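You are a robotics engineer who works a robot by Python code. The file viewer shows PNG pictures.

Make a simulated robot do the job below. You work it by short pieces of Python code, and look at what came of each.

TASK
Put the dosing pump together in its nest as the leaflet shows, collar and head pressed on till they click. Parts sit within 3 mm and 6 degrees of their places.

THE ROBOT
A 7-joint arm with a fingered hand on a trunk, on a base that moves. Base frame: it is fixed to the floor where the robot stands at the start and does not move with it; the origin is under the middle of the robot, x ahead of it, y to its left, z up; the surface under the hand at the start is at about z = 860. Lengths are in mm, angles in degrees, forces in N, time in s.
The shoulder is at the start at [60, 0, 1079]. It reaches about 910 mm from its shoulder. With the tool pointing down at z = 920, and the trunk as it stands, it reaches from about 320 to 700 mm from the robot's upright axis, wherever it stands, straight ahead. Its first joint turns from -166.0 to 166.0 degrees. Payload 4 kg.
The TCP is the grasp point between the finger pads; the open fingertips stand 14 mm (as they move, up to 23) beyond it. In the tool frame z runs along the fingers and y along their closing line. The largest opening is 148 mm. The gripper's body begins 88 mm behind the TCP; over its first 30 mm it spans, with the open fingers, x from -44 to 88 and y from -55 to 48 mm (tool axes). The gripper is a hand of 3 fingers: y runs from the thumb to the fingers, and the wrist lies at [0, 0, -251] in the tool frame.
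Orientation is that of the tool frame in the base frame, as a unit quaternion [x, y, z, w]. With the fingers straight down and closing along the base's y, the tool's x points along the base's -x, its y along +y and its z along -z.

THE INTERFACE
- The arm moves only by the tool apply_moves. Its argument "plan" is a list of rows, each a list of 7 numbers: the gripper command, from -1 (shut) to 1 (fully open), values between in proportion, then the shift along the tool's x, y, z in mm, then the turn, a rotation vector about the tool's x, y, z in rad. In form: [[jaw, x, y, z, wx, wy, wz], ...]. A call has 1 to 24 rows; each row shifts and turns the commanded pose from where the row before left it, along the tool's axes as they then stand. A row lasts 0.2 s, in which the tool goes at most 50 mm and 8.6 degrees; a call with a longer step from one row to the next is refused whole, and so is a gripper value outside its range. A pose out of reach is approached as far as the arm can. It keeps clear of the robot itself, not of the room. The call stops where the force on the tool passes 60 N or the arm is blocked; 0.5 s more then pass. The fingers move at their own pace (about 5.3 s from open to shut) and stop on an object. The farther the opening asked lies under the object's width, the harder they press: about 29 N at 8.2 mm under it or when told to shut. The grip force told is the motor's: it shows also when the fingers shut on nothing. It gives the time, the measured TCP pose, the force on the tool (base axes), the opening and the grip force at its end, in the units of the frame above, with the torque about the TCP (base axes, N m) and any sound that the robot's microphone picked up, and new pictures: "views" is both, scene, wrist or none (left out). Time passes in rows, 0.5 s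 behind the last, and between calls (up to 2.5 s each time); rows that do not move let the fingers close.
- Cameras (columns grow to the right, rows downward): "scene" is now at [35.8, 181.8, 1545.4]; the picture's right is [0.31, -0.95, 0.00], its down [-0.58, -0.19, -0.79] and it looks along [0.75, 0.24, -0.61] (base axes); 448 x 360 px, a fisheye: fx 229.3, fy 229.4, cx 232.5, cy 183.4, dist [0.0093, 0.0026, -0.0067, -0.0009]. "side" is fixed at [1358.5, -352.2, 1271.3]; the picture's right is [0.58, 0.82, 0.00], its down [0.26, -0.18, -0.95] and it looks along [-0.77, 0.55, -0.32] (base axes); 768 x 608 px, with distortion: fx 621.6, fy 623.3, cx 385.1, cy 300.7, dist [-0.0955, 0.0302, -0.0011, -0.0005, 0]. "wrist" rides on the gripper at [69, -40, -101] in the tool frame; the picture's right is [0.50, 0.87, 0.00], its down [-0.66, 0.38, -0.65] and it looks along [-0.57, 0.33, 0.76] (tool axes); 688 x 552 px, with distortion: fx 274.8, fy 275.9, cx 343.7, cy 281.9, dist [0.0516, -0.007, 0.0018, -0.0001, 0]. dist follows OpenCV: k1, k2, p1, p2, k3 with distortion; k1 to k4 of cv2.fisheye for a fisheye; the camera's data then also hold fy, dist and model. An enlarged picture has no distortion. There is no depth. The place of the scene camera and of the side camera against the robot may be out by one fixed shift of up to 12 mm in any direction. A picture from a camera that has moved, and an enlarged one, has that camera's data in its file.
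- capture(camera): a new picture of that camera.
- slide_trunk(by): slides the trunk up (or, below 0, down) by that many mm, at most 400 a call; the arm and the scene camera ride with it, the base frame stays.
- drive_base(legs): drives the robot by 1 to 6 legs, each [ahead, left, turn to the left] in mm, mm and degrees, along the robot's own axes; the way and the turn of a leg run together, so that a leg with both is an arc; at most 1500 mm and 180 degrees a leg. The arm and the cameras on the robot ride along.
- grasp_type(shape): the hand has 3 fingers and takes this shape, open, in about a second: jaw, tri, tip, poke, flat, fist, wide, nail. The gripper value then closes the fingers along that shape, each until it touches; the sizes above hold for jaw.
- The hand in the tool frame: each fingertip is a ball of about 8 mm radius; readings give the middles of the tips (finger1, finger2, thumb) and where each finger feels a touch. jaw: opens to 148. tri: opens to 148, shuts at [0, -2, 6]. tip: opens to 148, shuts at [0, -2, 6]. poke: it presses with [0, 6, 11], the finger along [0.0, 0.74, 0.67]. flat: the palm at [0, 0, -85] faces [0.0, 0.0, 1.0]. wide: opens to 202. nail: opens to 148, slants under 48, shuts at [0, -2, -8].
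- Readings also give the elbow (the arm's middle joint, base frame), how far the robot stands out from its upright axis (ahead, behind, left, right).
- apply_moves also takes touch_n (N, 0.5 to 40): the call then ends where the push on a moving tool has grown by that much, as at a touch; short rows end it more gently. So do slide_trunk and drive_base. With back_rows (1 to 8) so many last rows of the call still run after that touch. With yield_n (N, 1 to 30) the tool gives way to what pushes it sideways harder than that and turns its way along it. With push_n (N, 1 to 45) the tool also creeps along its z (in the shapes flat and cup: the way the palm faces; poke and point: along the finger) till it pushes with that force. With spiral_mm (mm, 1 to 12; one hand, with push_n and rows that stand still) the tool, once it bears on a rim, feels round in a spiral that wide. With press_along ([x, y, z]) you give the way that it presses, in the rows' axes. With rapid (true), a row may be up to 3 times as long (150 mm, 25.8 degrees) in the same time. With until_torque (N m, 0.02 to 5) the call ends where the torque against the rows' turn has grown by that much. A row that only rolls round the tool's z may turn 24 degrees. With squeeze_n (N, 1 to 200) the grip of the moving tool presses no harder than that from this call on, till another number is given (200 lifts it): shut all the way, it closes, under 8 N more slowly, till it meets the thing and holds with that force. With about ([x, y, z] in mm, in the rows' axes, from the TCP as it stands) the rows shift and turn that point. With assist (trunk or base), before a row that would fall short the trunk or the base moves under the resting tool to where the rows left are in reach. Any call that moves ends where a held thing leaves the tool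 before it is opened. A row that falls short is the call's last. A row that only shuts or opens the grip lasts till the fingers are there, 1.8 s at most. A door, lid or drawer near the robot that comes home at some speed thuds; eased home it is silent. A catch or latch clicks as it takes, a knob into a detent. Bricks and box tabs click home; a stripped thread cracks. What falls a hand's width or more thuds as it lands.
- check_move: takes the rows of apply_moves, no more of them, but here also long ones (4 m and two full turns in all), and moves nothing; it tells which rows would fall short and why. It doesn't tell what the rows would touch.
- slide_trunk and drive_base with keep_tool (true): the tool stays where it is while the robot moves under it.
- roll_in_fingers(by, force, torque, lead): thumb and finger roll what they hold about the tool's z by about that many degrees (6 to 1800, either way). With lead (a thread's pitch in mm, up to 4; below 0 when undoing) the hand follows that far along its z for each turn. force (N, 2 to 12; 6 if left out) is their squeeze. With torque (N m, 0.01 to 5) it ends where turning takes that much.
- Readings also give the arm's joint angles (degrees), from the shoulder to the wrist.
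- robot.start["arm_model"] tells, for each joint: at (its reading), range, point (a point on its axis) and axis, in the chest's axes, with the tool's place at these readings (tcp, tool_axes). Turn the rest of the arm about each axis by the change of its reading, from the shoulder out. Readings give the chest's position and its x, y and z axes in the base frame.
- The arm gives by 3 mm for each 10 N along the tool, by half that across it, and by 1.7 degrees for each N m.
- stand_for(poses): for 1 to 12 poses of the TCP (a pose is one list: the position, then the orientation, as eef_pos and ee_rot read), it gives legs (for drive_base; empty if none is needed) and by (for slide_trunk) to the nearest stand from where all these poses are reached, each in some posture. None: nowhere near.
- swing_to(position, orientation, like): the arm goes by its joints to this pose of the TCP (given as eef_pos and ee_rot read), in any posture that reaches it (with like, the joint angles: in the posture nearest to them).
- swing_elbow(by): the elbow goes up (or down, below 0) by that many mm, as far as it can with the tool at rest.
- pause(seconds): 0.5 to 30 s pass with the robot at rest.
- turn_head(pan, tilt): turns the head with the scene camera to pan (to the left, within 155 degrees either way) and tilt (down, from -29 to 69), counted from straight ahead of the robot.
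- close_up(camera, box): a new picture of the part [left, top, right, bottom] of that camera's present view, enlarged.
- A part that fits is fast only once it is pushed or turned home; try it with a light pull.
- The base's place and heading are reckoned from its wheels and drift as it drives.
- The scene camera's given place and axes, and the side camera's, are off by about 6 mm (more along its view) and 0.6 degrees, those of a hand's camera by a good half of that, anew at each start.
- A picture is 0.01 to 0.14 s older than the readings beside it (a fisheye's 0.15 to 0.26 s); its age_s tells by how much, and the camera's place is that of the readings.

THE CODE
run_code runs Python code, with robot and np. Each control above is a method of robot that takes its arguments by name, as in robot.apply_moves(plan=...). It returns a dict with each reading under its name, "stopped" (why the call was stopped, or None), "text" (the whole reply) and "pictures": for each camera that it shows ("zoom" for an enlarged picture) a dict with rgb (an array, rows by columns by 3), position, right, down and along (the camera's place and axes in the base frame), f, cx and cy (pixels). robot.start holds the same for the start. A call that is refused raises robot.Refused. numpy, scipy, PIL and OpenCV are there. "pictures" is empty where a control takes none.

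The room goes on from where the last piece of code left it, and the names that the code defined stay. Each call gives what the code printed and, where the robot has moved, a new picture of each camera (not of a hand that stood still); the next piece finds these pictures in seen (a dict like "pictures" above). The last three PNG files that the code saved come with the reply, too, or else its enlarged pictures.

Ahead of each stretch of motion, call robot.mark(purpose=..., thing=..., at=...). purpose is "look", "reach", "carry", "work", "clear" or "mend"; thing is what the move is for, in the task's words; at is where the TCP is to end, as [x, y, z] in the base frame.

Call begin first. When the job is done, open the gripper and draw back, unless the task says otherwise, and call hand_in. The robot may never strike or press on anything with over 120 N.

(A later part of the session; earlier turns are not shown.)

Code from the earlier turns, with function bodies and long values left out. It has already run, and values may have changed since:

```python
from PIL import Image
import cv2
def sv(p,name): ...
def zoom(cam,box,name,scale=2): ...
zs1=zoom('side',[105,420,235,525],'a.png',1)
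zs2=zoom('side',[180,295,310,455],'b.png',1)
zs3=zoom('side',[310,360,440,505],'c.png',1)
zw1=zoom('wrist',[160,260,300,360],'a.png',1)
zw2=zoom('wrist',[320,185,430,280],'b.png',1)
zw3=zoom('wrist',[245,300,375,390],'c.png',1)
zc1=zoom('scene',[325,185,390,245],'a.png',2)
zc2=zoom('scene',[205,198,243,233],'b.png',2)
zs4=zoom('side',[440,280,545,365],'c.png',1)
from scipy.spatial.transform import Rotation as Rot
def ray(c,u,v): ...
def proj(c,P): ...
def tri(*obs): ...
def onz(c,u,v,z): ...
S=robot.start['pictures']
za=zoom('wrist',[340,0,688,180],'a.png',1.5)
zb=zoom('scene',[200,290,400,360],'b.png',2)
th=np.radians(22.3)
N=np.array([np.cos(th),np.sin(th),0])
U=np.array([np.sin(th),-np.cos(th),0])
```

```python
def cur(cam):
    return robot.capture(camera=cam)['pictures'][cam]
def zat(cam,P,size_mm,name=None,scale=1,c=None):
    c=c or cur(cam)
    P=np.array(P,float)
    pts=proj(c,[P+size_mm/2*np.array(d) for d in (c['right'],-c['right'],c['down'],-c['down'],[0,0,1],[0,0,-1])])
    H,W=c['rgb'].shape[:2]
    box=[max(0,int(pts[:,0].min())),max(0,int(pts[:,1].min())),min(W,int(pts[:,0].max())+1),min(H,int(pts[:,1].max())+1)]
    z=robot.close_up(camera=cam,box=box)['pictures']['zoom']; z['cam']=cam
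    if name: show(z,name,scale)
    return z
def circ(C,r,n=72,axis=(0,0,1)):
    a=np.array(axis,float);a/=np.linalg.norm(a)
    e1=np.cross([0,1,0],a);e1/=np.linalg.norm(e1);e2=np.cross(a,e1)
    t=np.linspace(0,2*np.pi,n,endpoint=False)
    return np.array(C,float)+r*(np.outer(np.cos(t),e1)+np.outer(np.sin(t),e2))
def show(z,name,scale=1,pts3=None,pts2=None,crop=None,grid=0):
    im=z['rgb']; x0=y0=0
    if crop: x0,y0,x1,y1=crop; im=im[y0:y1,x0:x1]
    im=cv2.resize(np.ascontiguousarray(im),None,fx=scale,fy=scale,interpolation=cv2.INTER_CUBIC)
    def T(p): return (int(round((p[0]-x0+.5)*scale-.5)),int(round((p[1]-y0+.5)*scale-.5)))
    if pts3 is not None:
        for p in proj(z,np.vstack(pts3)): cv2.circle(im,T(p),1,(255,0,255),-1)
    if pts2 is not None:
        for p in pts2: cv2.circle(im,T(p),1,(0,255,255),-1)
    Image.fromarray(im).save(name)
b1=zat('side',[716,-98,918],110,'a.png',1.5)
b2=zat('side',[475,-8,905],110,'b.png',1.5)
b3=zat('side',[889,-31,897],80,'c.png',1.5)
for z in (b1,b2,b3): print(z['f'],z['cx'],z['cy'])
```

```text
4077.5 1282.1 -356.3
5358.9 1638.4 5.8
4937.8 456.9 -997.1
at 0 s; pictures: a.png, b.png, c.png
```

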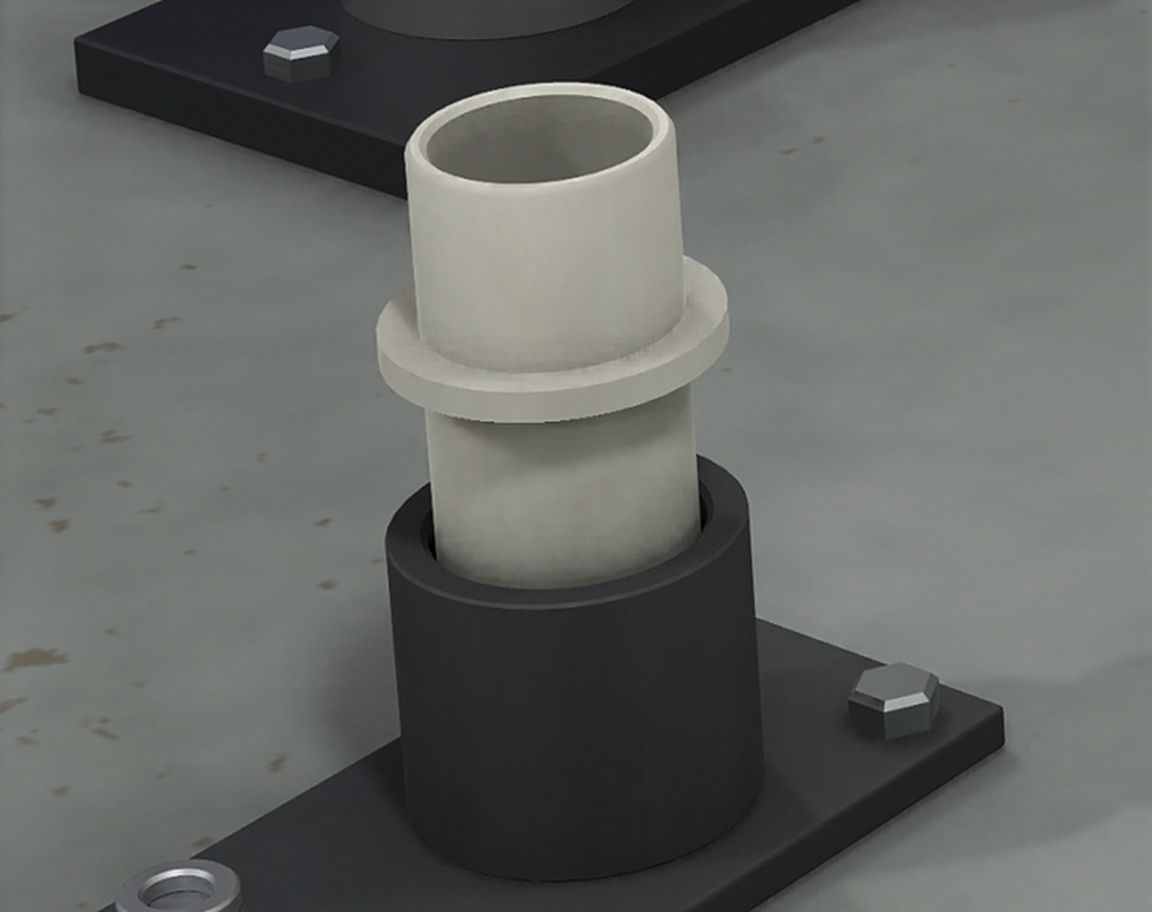

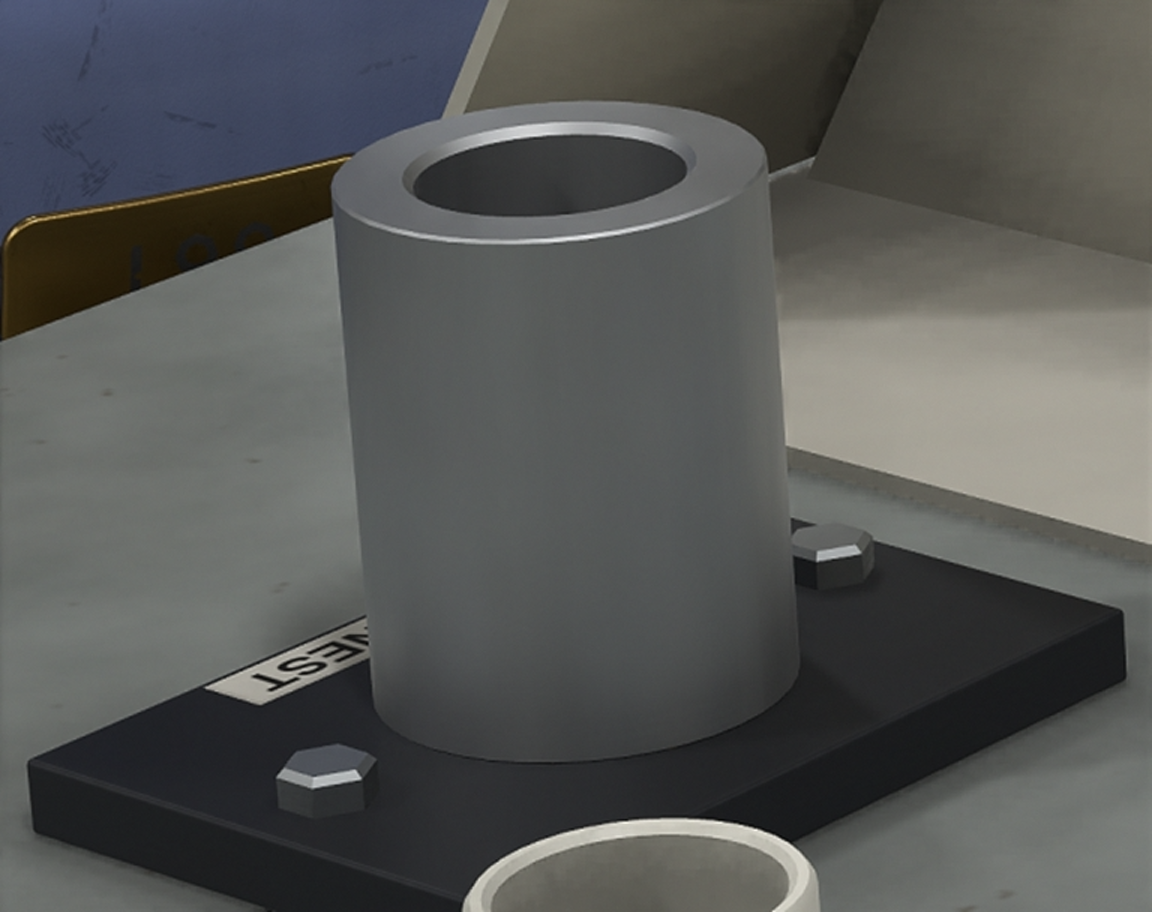

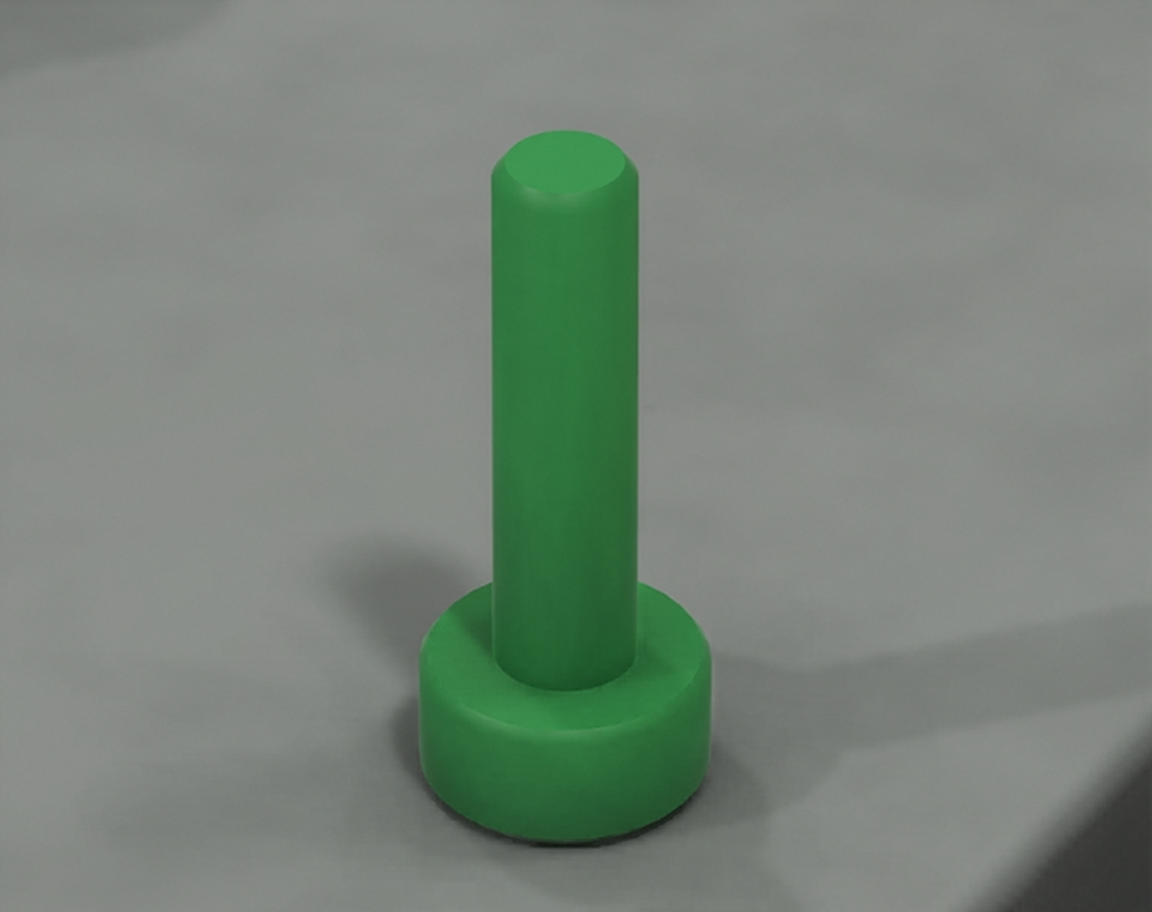

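```python
def us(p,s): return ((p[0]+.5)/s-.5,(p[1]+.5)/s-.5)
def lat(c,p,xy,s=1):
    # signed horizontal distance of a ray from the vertical axis at xy, and the height where it passes
    o,d=ray(c,*us(p,s)); h=d[:2]/np.linalg.norm(d[:2]); w=np.array(xy[:2])-o[:2]
    return h[0]*w[1]-h[1]*w[0], o[2]+d[2]*(w@h)/np.linalg.norm(d[:2])
def dia(c,pl,pr,xy,s=1):
    a=lat(c,pl,xy,s);b=lat(c,pr,xy,s); return np.array([abs(a[0]-b[0]),(a[0]+b[0])/2,(a[1]+b[1])/2])
def hfront(c,p,xy,r,s=1):
    o,d=ray(c,*us(p,s)); h=d[:2]/np.linalg.norm(d[:2]); w=np.array(xy[:2])-o[:2]
    return round(o[2]+d[2]*(w@h-r)/np.linalg.norm(d[:2]),1)
B=[716.1,-97.9]
print('neck',dia(b1,(405,160),(677,130),B,1.5),'bore',dia(b1,(427,152),(654,128),B,1.5),'flange',dia(b1,(376,335),(728,297),B,1.5),'barrel',dia(b1,(430,480),(696,460),B,1.5),'holder',dia(b1,(386,545),(749,500),B,1.5))
print('top',lat(b1,(541,134),B,1.5),'flange top',hfront(b1,(555,392),B,21,1.5),'flange bot',hfront(b1,(557,422),B,21,1.5),'holder top',hfront(b1,(570,607),B,22,1.5),'plate',hfront(b1,(587,880),B,22,1.5))
B=[475.2,-8.2]
print('nest',dia(b2,(332,192),(769,160),B,1.5),dia(b2,(414,188),(687,168),B,1.5),dia(b2,(403,180),(697,158),B,1.5),hfront(b2,(588,761),B,26,1.5))
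B=[889.4,-30.9]
print('piston',dia(b3,(492,300),(638,300),B,1.5),dia(b3,(420,670),(712,670),B,1.5),lat(b3,(565,161),B,1.5),hfront(b3,(566,690),B,6,1.5),hfront(b3,(566,843),B,11.5,1.5))
B=[696.1,88.7]
print('collar',dia(zs3,(290,125),(417,125),B),dia(zs3,(333,78),(374,78),B),hfront(zs3,(353,169),B,20))
B=[630.1,405.3]
print('spring',dia(zs4,(340,291),(437,285),B))
B=[740.1,-172.8]
print('ball',dia(zs1,(518,208),(588,204),B),'post',dia(zs1,(587,185),(659,175),[740.2,-157.7]))
B=[763.9,-217.5]
print('head',dia(zs1,(251,275),(461,235),B),dia(zs1,(308,370),(428,345),B),hfront(zs1,(359,302),B,18),hfront(zs1,(364,347),B,18),hfront(zs1,(371,400),B,10.5))
print('spout tip',tri((zs1,121,213),(zw1,65,150)))
```

```text
neck [ 31.99  -1.49 960.05] bore [ 26.68  -1.53 960.66] flange [ 41.78  -1.73 937.49] barrel [ 31.78  -1.92 916.52] holder [ 43.66  -1.82 909.5 ]
top (np.float64(-1.4704606978364723), np.float64(961.3169264980509)) flange top 937.4 flange bot 933.5 holder top 909.4 plate 872.2
nest [ 51.76  -0.65 941.3 ] [ 32.34  -0.77 940.9 ] [ 34.82  -0.73 942.07] 875.0
piston [ 12.87  -1.02 913.38] [ 26.21  -1.12 875.39] (np.float64(-0.9483765992587792), np.float64(927.3113244758902)) 877.3 865.2
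collar [ 43.56  -0.86 870.49] [ 13.98  -0.72 887.99] 863.9
spring [ 23.64  -3.36 887.29]
ball [ 13.64  -1.67 879.7 ] post [ 14.41  -1.94 880.38]
head [ 37.89  -1.57 898.5 ] [ 21.94  -2.02 875.41] 899.2 889.4 872.7
spout tip (array([ 725.03, -251.42,  899.44]), [1.3, 1.3])
at 0 s; pictures: none, as the robot has not moved
```

```python
from scipy.spatial.transform import Slerp
from scipy.interpolate import PchipInterpolator
class St: pass
st=St(); st.r=robot.start; st.w=148
RD=Rot.from_quat([0,1,0,0])
def yawR(deg): return Rot.from_euler('z',deg,degrees=True)*RD
def g(w): return float(np.clip(2*w/148-1,-1,1))
def sync(r):
    st.r=r; st.p=np.array(r['eef_pos'],float); st.R=Rot.from_quat(r['ee_rot'])
def rep(r,full=False):
    st.r=r
    if full: print(r['text']); return
    skip=('elbow','stands out','chest axes','head pan','shape','robot x','chest pos','wrist_t')
    print(' | '.join(l for l in r['text'].split('\n') if not l.startswith(skip)))
def rows_for(poses,ws):
    p,R=st.p.copy(),st.R; rows=[]
    for (p1,R1),w in zip(poses,ws):
        rows.append([g(w)]+[float(x) for x in R.inv().apply(p1-p)]+[float(x) for x in (R.inv()*R1).as_rotvec()]); p,R=p1,R1
    return rows
def path(wps,R1=None,step=35,n=None,smooth=2):
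    R1=st.R if R1 is None else R1
    P=np.vstack([st.p]+[np.array(w,float) for w in wps])
    for _ in range(smooth if len(P)>2 else 0):
        Q=[P[0]]
        for i in range(1,len(P)-1):
            a=P[i-1]-P[i];b=P[i+1]-P[i];la=np.linalg.norm(a);lb=np.linalg.norm(b);c=min(la,lb)*0.25
            Q+= [P[i]+a/la*c,P[i]+b/lb*c]
        P=np.vstack(Q+[P[-1]])
    s=np.r_[0,np.cumsum(np.linalg.norm(np.diff(P,axis=0),axis=1))+1e-9*np.arange(1,len(P))]
    ang=np.degrees((st.R.inv()*R1).magnitude())
    m=max(s[-1]/step,ang/8.0,1)
    n=max(n or 0,int(np.ceil(m))+(1 if m>1 else 0))
    v=np.ones(n)
    if n>=3: v[0]=v[-1]=0.5
    t=np.cumsum(v)/v.sum(); t=np.clip(t,0,1)
    sl=Slerp([0,1],Rot.concatenate([st.R,R1]))
    return [(np.array([np.interp(k*s[-1],s,P[:,j]) for j in range(3)]),sl(k)) for k in t]
def run(poses,w=None,quiet=False,**kw):
    if w is not None and np.isscalar(w): st.w=w
    ws=[st.w]*len(poses) if (w is None or np.isscalar(w)) else list(w)
    st.w=ws[-1]
    for i in range(0,len(poses),24):
        r=robot.apply_moves(plan=rows_for(poses[i:i+24],ws[i:i+24]),**kw)
        if r['stopped'] or 'push_n' in kw or 'yield_n' in kw:
            sync(r); print('stopped:',r['stopped']); break
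        st.p,st.R=poses[i:i+24][-1]
    if not quiet: rep(r); print('cmd',st.p,'err',np.array(r['eef_pos'])-st.p,np.degrees((Rot.from_quat(r['ee_rot'])*st.R.inv()).as_rotvec()))
    st.r=r
    return r
def go(wps,R1=None,w=None,step=35,n=None,**kw): return run(path(wps,R1,step,n),w,**kw)
def chk(wps,R1=None,step=60):
    ps=path(wps,R1,step)[-24:]
    print(robot.check_move(plan=rows_for(ps,[st.w]*len(ps)))['text'])
def hold(w,n=1,**kw): return run([(st.p,st.R)]*n,w,**kw)
def tips(r=None):
    r=r or st.r
    return np.array(r['eef_pos'])+Rot.from_quat(r['ee_rot']).apply(np.array(r['fingertips']))
def tipc(r=None):
    T=np.array((r or st.r)['fingertips'])[:,:2]
    c=np.linalg.solve(2*(T[1:]-T[0]),(T[1:]**2).sum(1)-(T[0]**2).sum()); return c,np.linalg.norm(T[0]-c)
robot.mark(purpose='reach',thing='pump body',at=[716,-98,957])
d=160*U-3*N
r=robot.slide_trunk(by=70); rep(r,True)
r=robot.drive_base(legs=[[float(d[0]),float(d[1]),0]]); rep(r,True); sync(r)
chk([[716,-98,1060],[716,-98,1000]],RD)
```

```text
clock: 1.4
eef_pos: [377.5, -120.6, 1223.3]
ee_rot: [0.0, 1.0, 0.0, 0.0]
contact_force: [0.5, -1.1, 0.6]
wrist_torque: [0.01, -0.02, 0.01]
gripper_width: 147.8
gripper_force: 0.0
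shape: jaw
fingertips: [[71.1, 40.6, 5.5], [-70.9, 41.3, 6.3], [0.0, -82.6, 5.8]]
joint angles: [-47.0, -8.7, -60.7, 102.4, -7.7, 82.0, -102.3]
elbow: [61.0, -46.5, 1483.1]
trunk travel left (down, up): [-584.0, 6.0]
robot x, y, heading: [-2.2, 4.4, -0.1]
stands out: [460.0, 285.0, 339.0, 261.0]
chest position: [-0.5, 0.9, 1148.8]
chest axes: [[1.0, 0.0, 0.0], [0.0, 1.0, -0.0001], [0.0, 0.0001, 1.0]]
head pan, tilt: [17.9, 37.7]
clock: 3.2
eef_pos: [433.9, -269.0, 1224.2]
ee_rot: [0.0, 1.0, 0.0, 0.0]
contact_force: [-0.3, 0.5, 0.1]
wrist_torque: [-0.02, 0.06, 0.01]
gripper_width: 147.8
gripper_force: 0.1
shape: jaw
fingertips: [[71.1, 40.6, 5.5], [-70.9, 41.3, 6.3], [0.0, -82.6, 5.8]]
joint angles: [-47.0, -8.7, -60.7, 102.3, -7.7, 82.0, -102.3]
elbow: [117.2, -197.0, 1484.1]
trunk travel left (down, up): [-583.0, 7.0]
robot x, y, heading: [56.7, -148.0, 0.1]
stands out: [460.0, 340.0, 340.0, 289.0]
chest position: [57.3, -150.6, 1148.5]
chest axes: [[1.0, -0.0004, 0.0001], [0.0004, 1.0, -0.0003], [-0.0001, 0.0003, 1.0]]
head pan, tilt: [17.8, 37.7]
every row is in reach
fingertips at the last pose, as now bent (base frame): [[646.0, -58.0, 994.0], [788.0, -58.0, 994.0], [717.0, -181.0, 994.0]]
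at 3 s; pictures: scene, wrist, side
```

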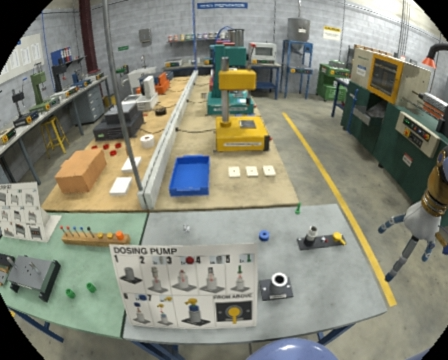

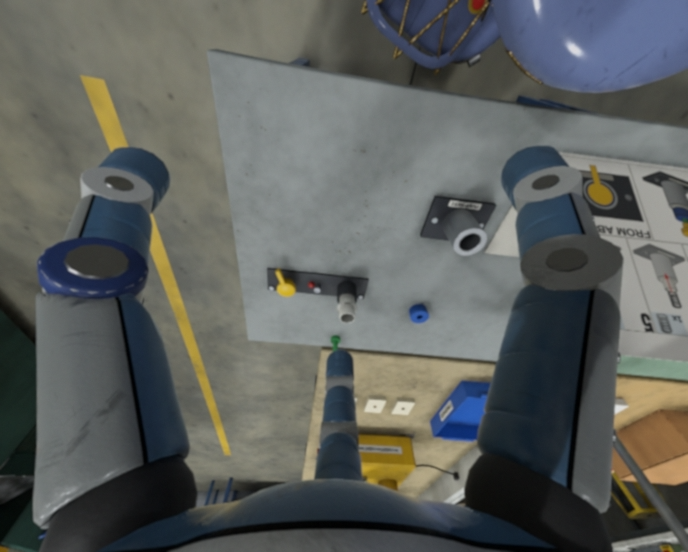

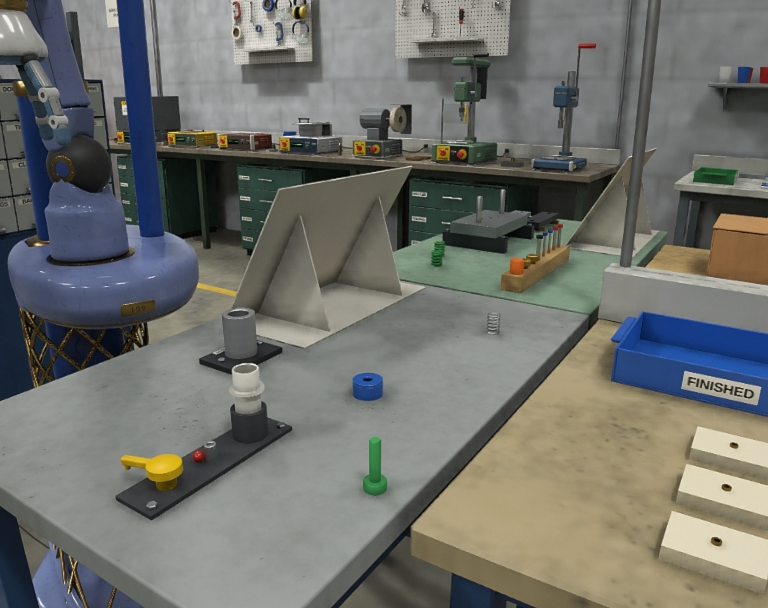

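```python
A0={}
A0['w_tray']=zat('wrist',[735,-150,890],260,'a.png',1.5)
A0['w_nest']=zat('wrist',[475,-8,910],150,'b.png',1.5)
A0['r']=st.r
zc=zoom('side',[0,220,220,400],'c.png',1.5)
print({k:v for k,v in zc.items() if k!='rgb'})
print({k:v for k,v in A0['w_tray'].items() if k!='rgb'})
```

```text
{'position': array([1358.5, -352.2, 1271.3]), 'right': array([0.58, 0.82, 0.  ]), 'down': array([ 0.26, -0.18, -0.95]), 'along': array([-0.77,  0.55, -0.32]), 'f': 2031.2, 'cx': 1307.7, 'cy': 271.3, 'age_s': 0.019}
{'position': array([ 365.8, -309.2, 1325.1]), 'right': array([-0.5 ,  0.87,  0.  ]), 'down': array([0.66, 0.38, 0.65]), 'along': array([ 0.57,  0.33, -0.76]), 'f': 1233.2, 'cx': 440.5, 'cy': 235.9, 'age_s': 0.038, 'cam': 'wrist'}
at 3 s; pictures: a.png, b.png, c.png
```

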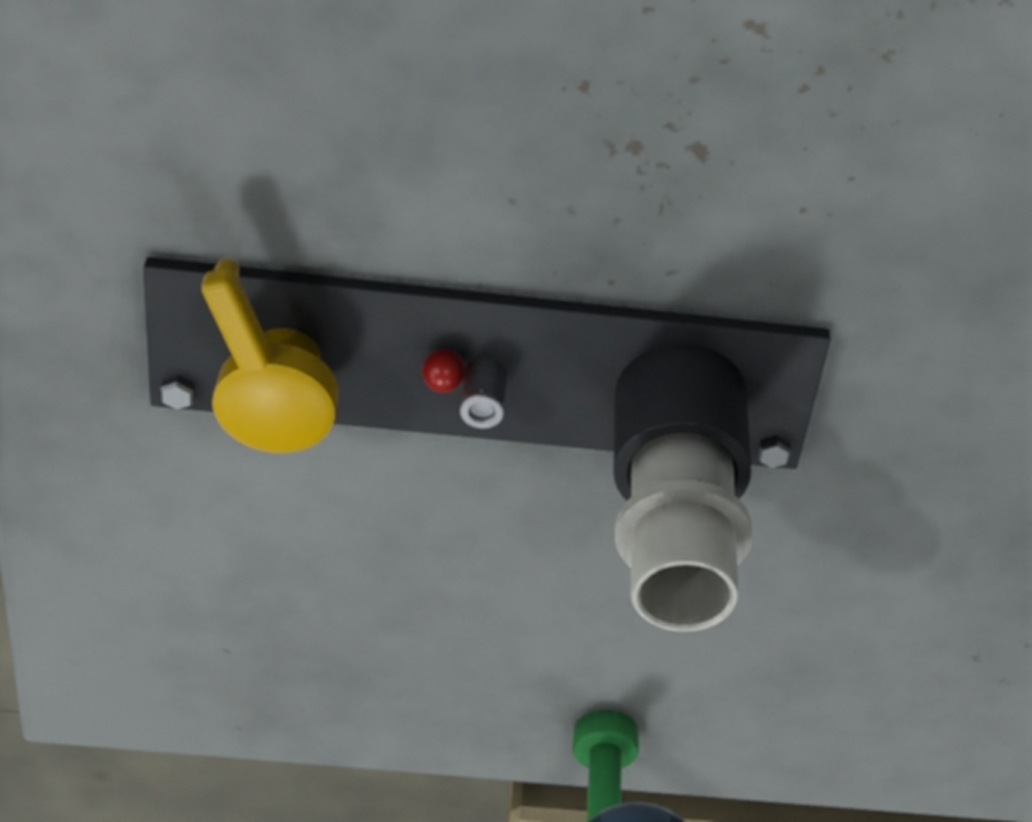

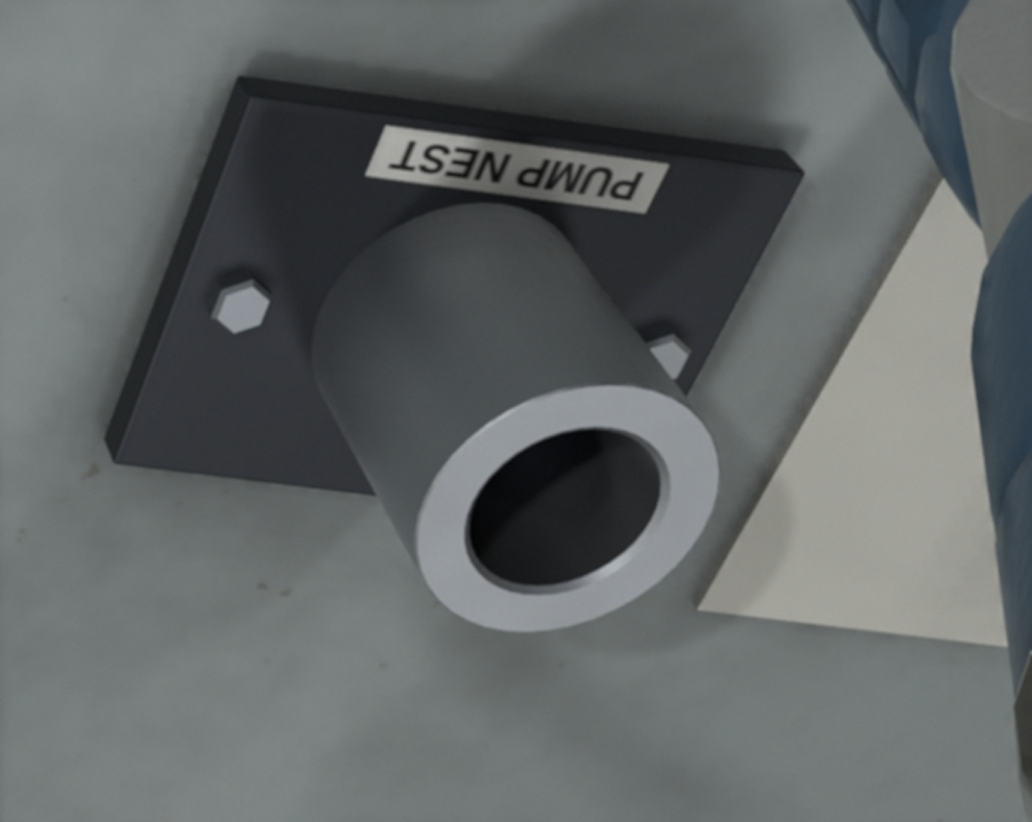

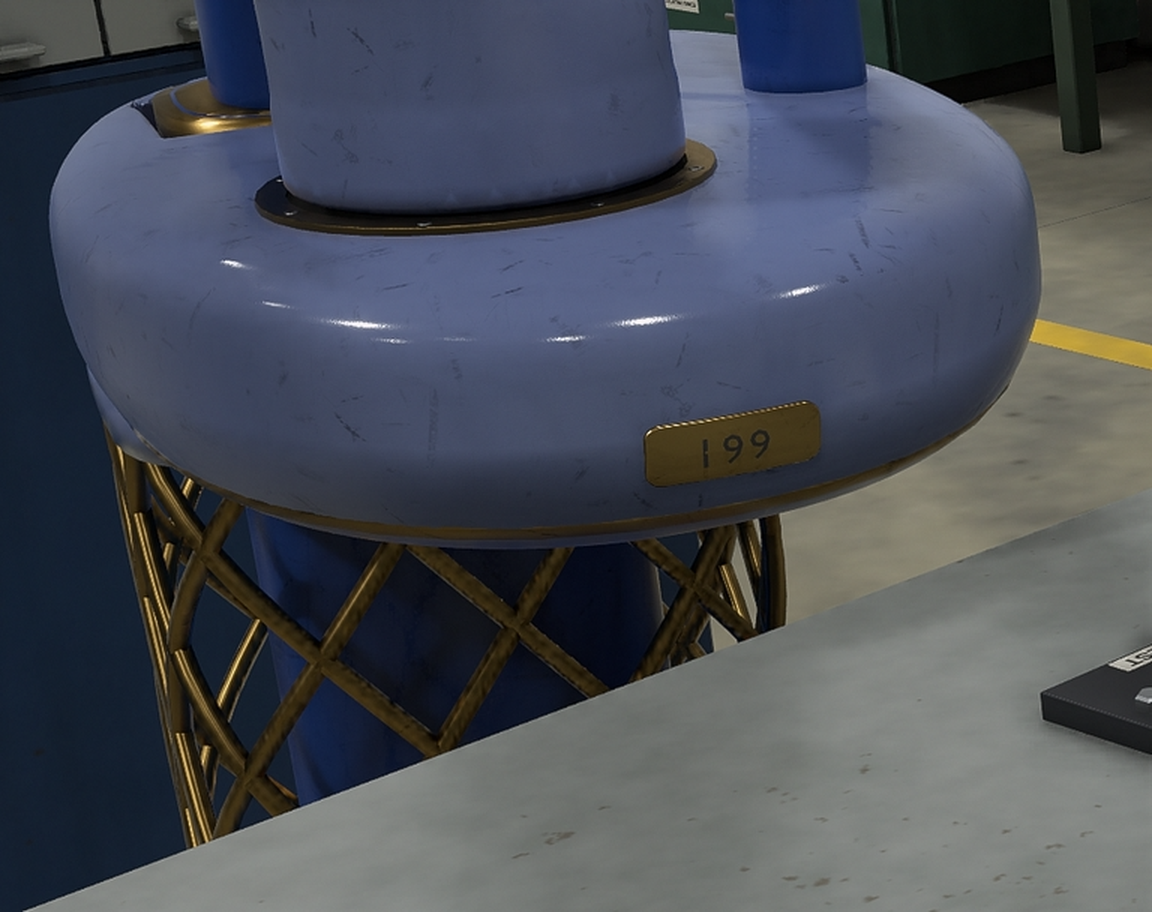

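```python
print('ring',lat(zc,(486,182),[117,-150],1.5),'chest bottom',[hfront(zc,(500,548),[117,-150],r,1.5) for r in (120,150,175)])
print('body',onz(A0['w_tray'],*us((684,596),1.5),961.5),'nest',onz(A0['w_nest'],*us((567,508),1.5),942.3))
print('2view body',tri((A0['w_tray'],*us((684,596),1.5)),(zw1,465,421)),'nest',tri((A0['w_nest'],*us((567,508),1.5)),(zw2,361,400)))
r=go([[700,-108,1060],[716,-98,990]],RD,w=62,n=15)
A1={'r':r}
A1['w']=zat('wrist',[716,-98,950],90,'a.png',1.5)
A1['s']=zat('side',[716,-98,975],110,'b.png',1.5)
A1['c']=zat('scene',[716,-98,965],130,'c.png',2)
```

```text
ring (np.float64(-8.195929958044303), np.float64(983.4353837097145)) chest bottom [np.float64(878.5), np.float64(888.9), np.float64(897.5)]
body [715.39 -99.63 961.5 ] nest [475.8   -9.29 942.3 ]
2view body (array([720.47, -96.37, 957.2 ]), [0.8, 0.8]) nest (array([477.57,  -5.21, 937.88]), [0.6, 0.6])
clock: 6.7 | eef_pos: [716.0, -98.1, 991.1] | ee_rot: [0.0, 1.0, 0.0, -0.001] | contact_force: [0.2, 0.7, 0.5] | gripper_width: 62.6 | gripper_force: 0.1 | fingertips: [[33.5, 20.6, 6.3], [-33.4, 19.0, 6.3], [0.1, -38.9, 6.1]] | joint angles: [-24.4, 58.2, -42.5, 59.8, 36.7, 73.9, -103.0] | joints allow a turn about the tool's z of: [280.0, -90.0] | trunk travel left (down, up): [-583.0, 7.0]
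cmd [716. -98. 990.] err [ 0.  -0.1  1.1] [0.   0.11 0.  ]
at 7 s; pictures: scene, wrist, side, a.png, b.png, c.png
```

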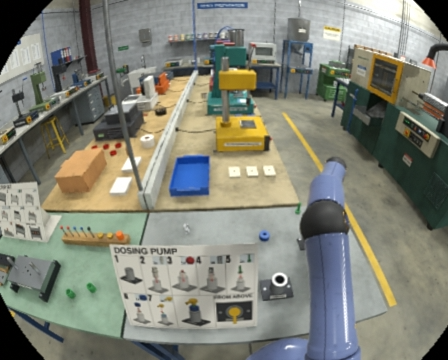

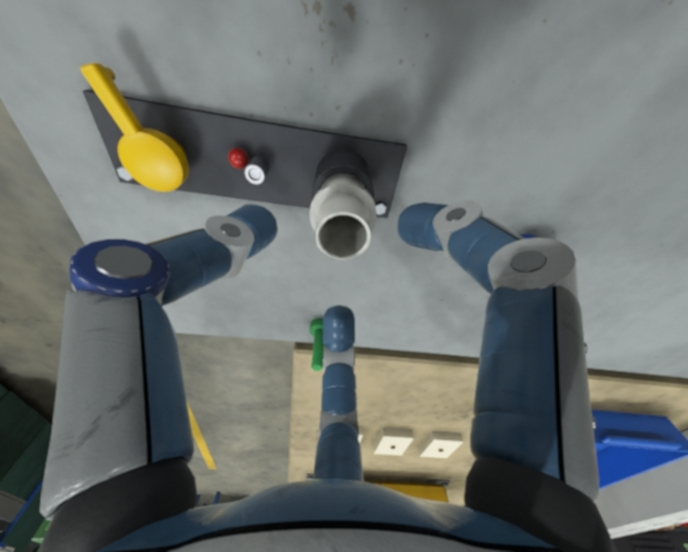

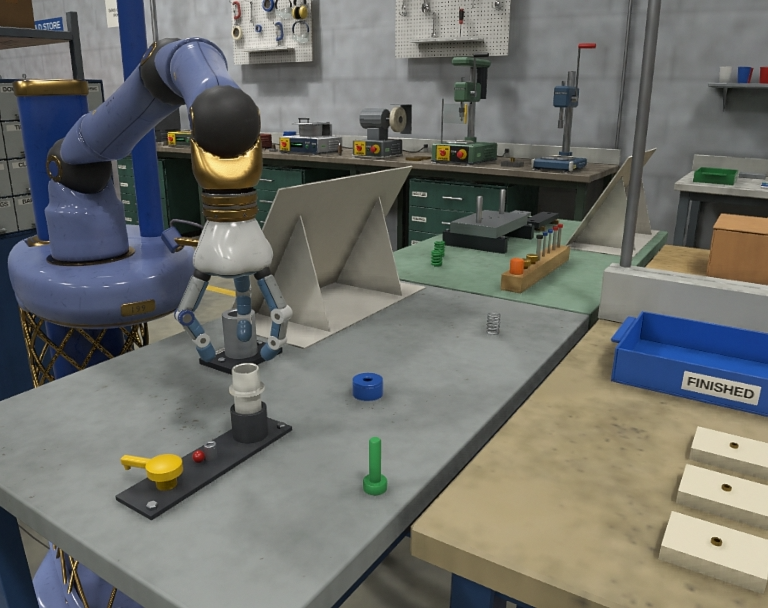

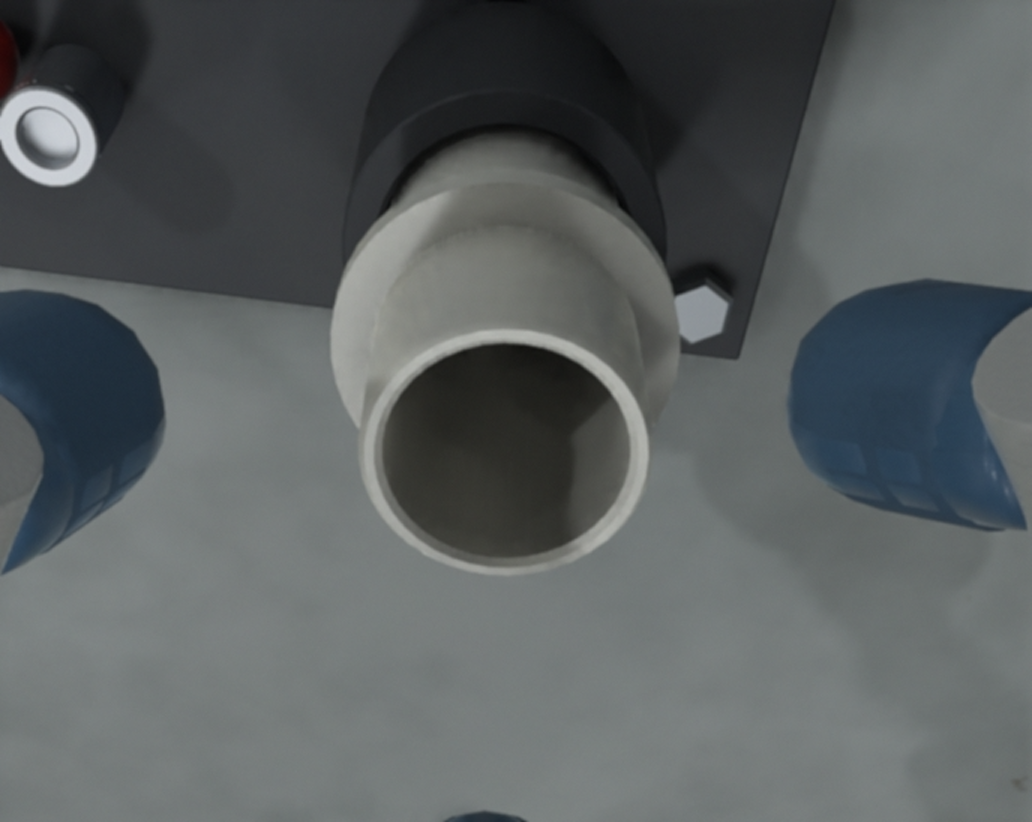

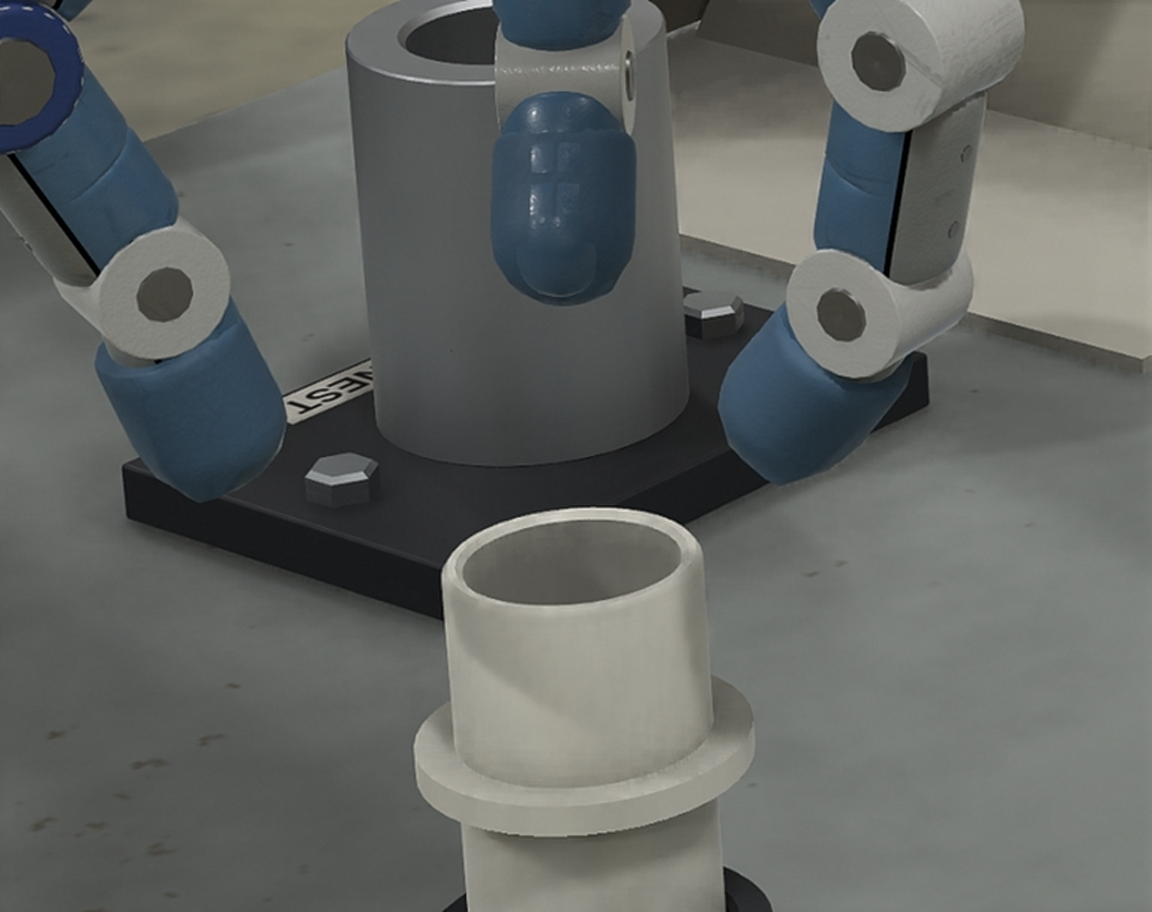

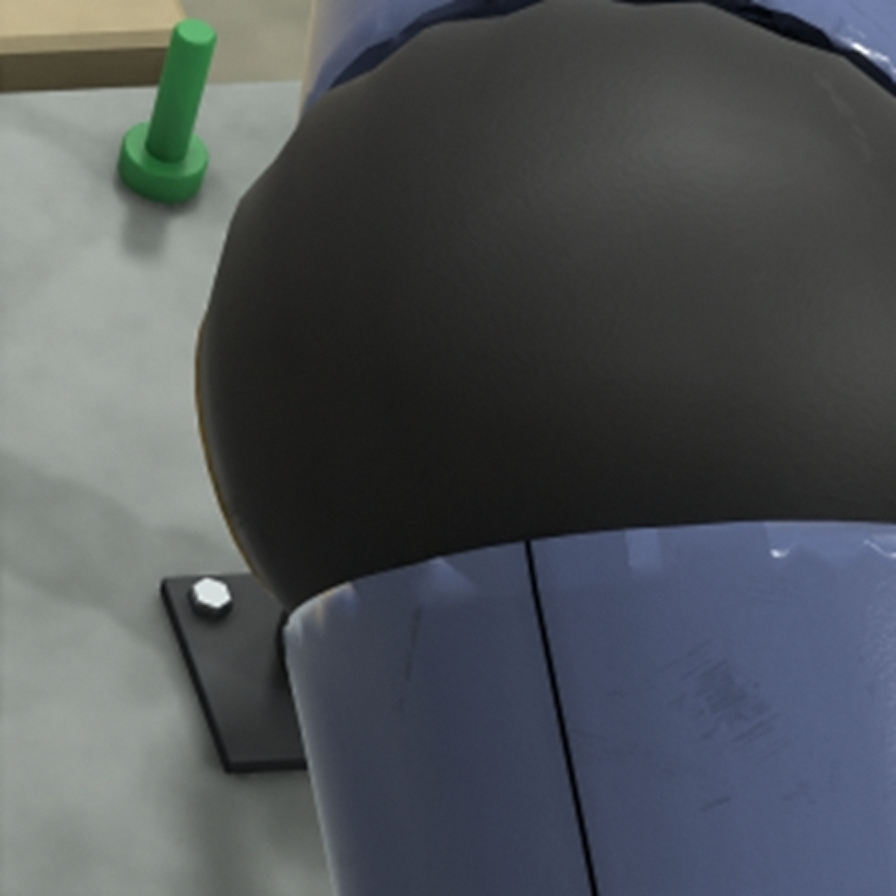

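```python
def sph(c,C,r,n=48):
    return circ(C,r,n,np.array(C)-c['position'])
T=tips()
A1['w2']=zat('wrist',[716,-98,985],100)
show(A1['w2'],'a.png',1.8,pts3=[sph(A1['w2'],t,8) for t in T]+[T])
A1['s2']=zat('side',[716,-98,980],90)
show(A1['s2'],'b.png',1.5,pts3=[sph(A1['s2'],t,8) for t in T]+[T])
A1['s3']=zat('side',[716,-98,1130],160)
show(A1['s3'],'c.png',1.5,pts3=[[np.array(r['eef_pos'])+[0,0,k] for k in range(50,220,2)]])
print({k:v for k,v in A1['w2'].items() if k!='rgb'})
```

```text
{'position': array([ 646.6, -138.6, 1090.7]), 'right': array([-0.5 ,  0.87, -0.  ]), 'down': array([0.66, 0.38, 0.65]), 'along': array([ 0.57,  0.33, -0.76]), 'f': 721.4, 'cx': 340.6, 'cy': 318.9, 'age_s': 0.046, 'cam': 'wrist'}
at 7 s; pictures: a.png, b.png, c.png
```

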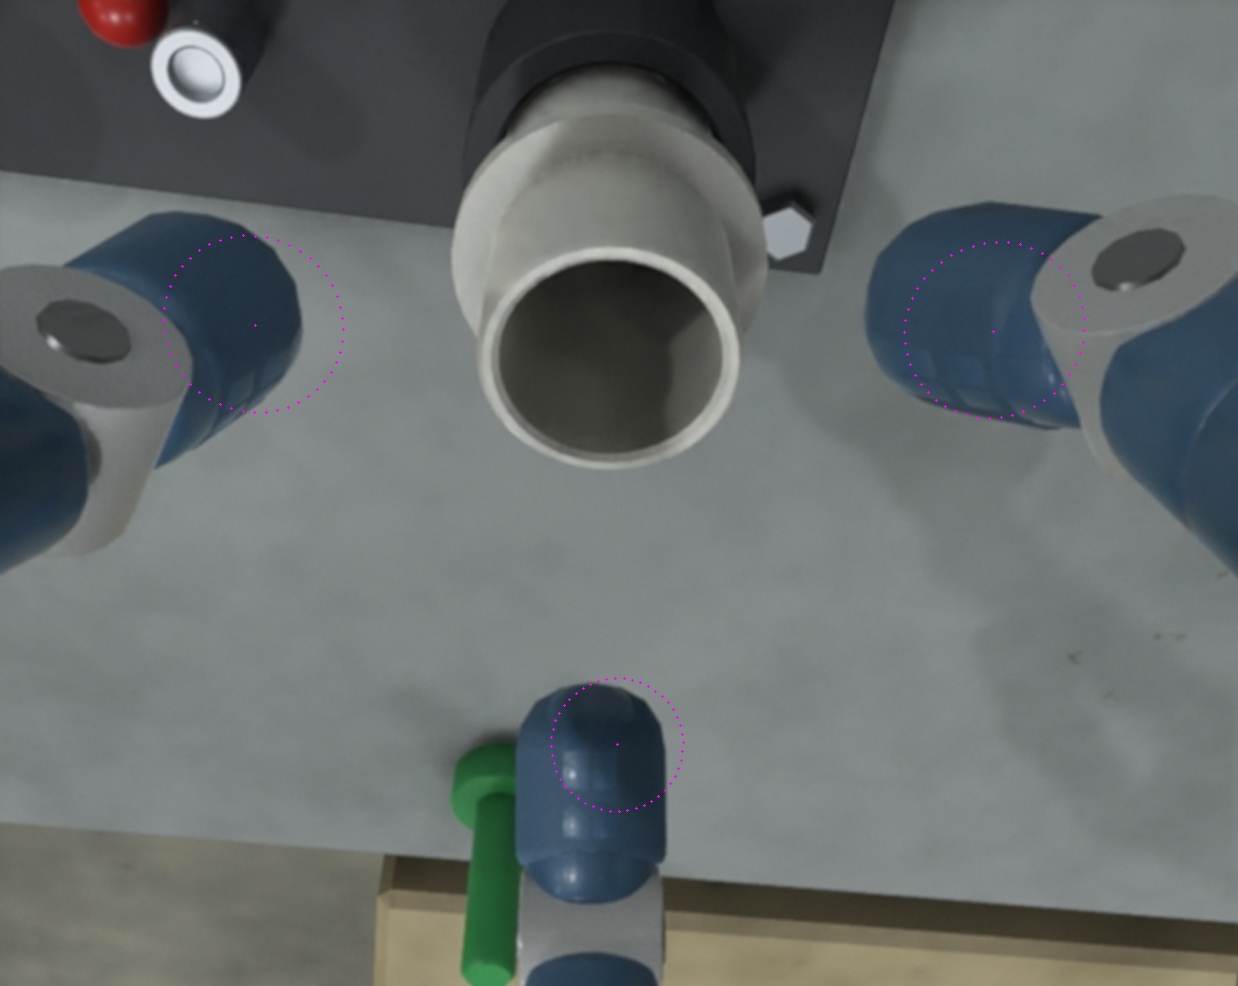

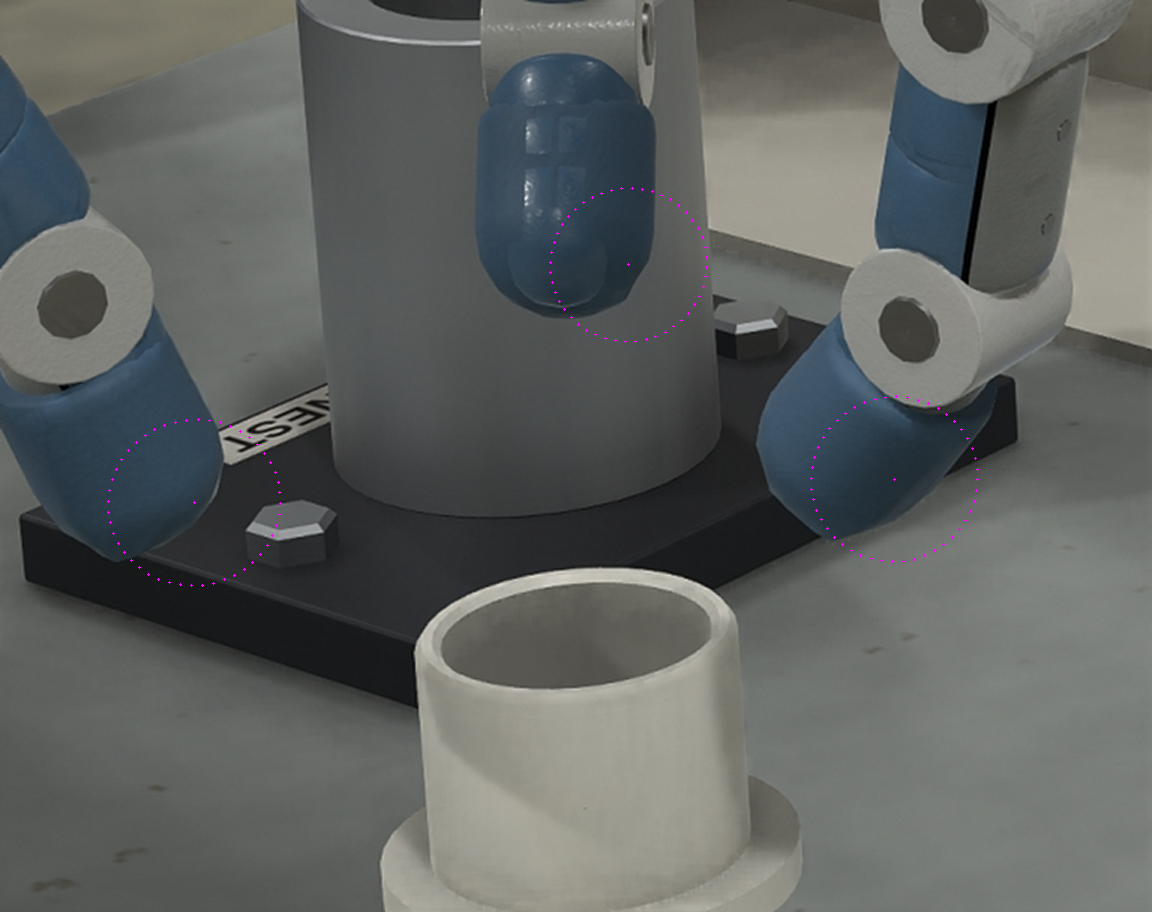

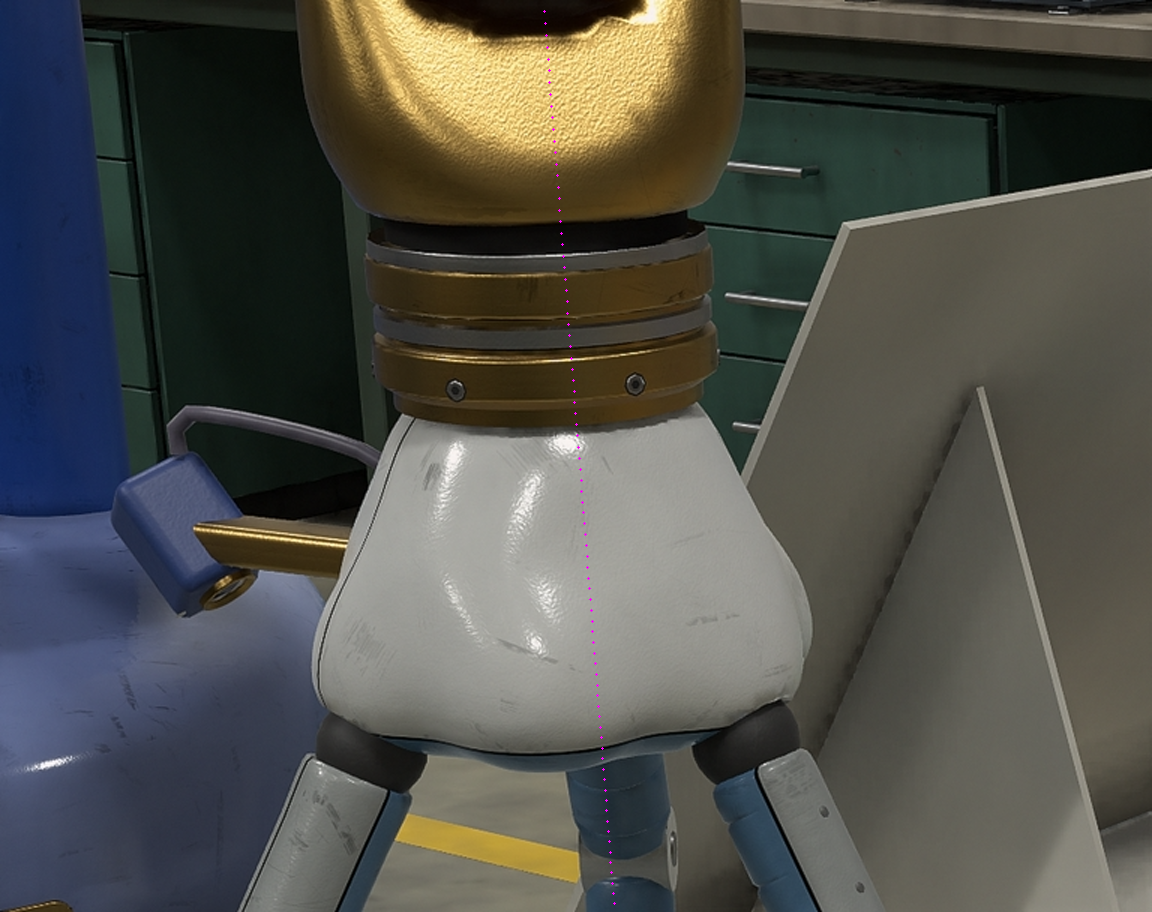

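```python
from scipy.ndimage import map_coordinates, gaussian_filter
def shifted(c,d):
    c=dict(c); c['position']=np.array(c['position'])+d; return c
cw=A1['w2']; cs=A1['s2']
dw=3.3*cw['right']+0.8*cw['down']; ds=5.4*cs['right']+2.8*cs['down']
P,e=tri((shifted(cw,dw),*us((610,360),1.8)),(shifted(cs,ds),*us((576,628),1.5)))
print(P,e,dw,ds)
print('dia wrist',dia(shifted(cw,dw),(477,358),(743,358),P,1.8),'side',dia(shifted(cs,ds),(415,655),(739,620),P,1.5))
A1['w_ball']=zat('wrist',[740,-168,880],60,'a.png',1.5)
A1['w_head']=zat('wrist',[750,-228,895],110,'b.png',1.5)
A1['s_ball']=zat('side',[740,-168,880],50,'c.png',1.5)
```

```text
[716.74 -94.75 957.44] [0.3, 0.3] [-1.12  3.16  0.52] [ 3.85  3.89 -2.65]
dia wrist [ 31.28   0.21 961.44] side [ 32.04   0.4  956.7 ]
at 7 s; pictures: a.png, b.png, c.png
```

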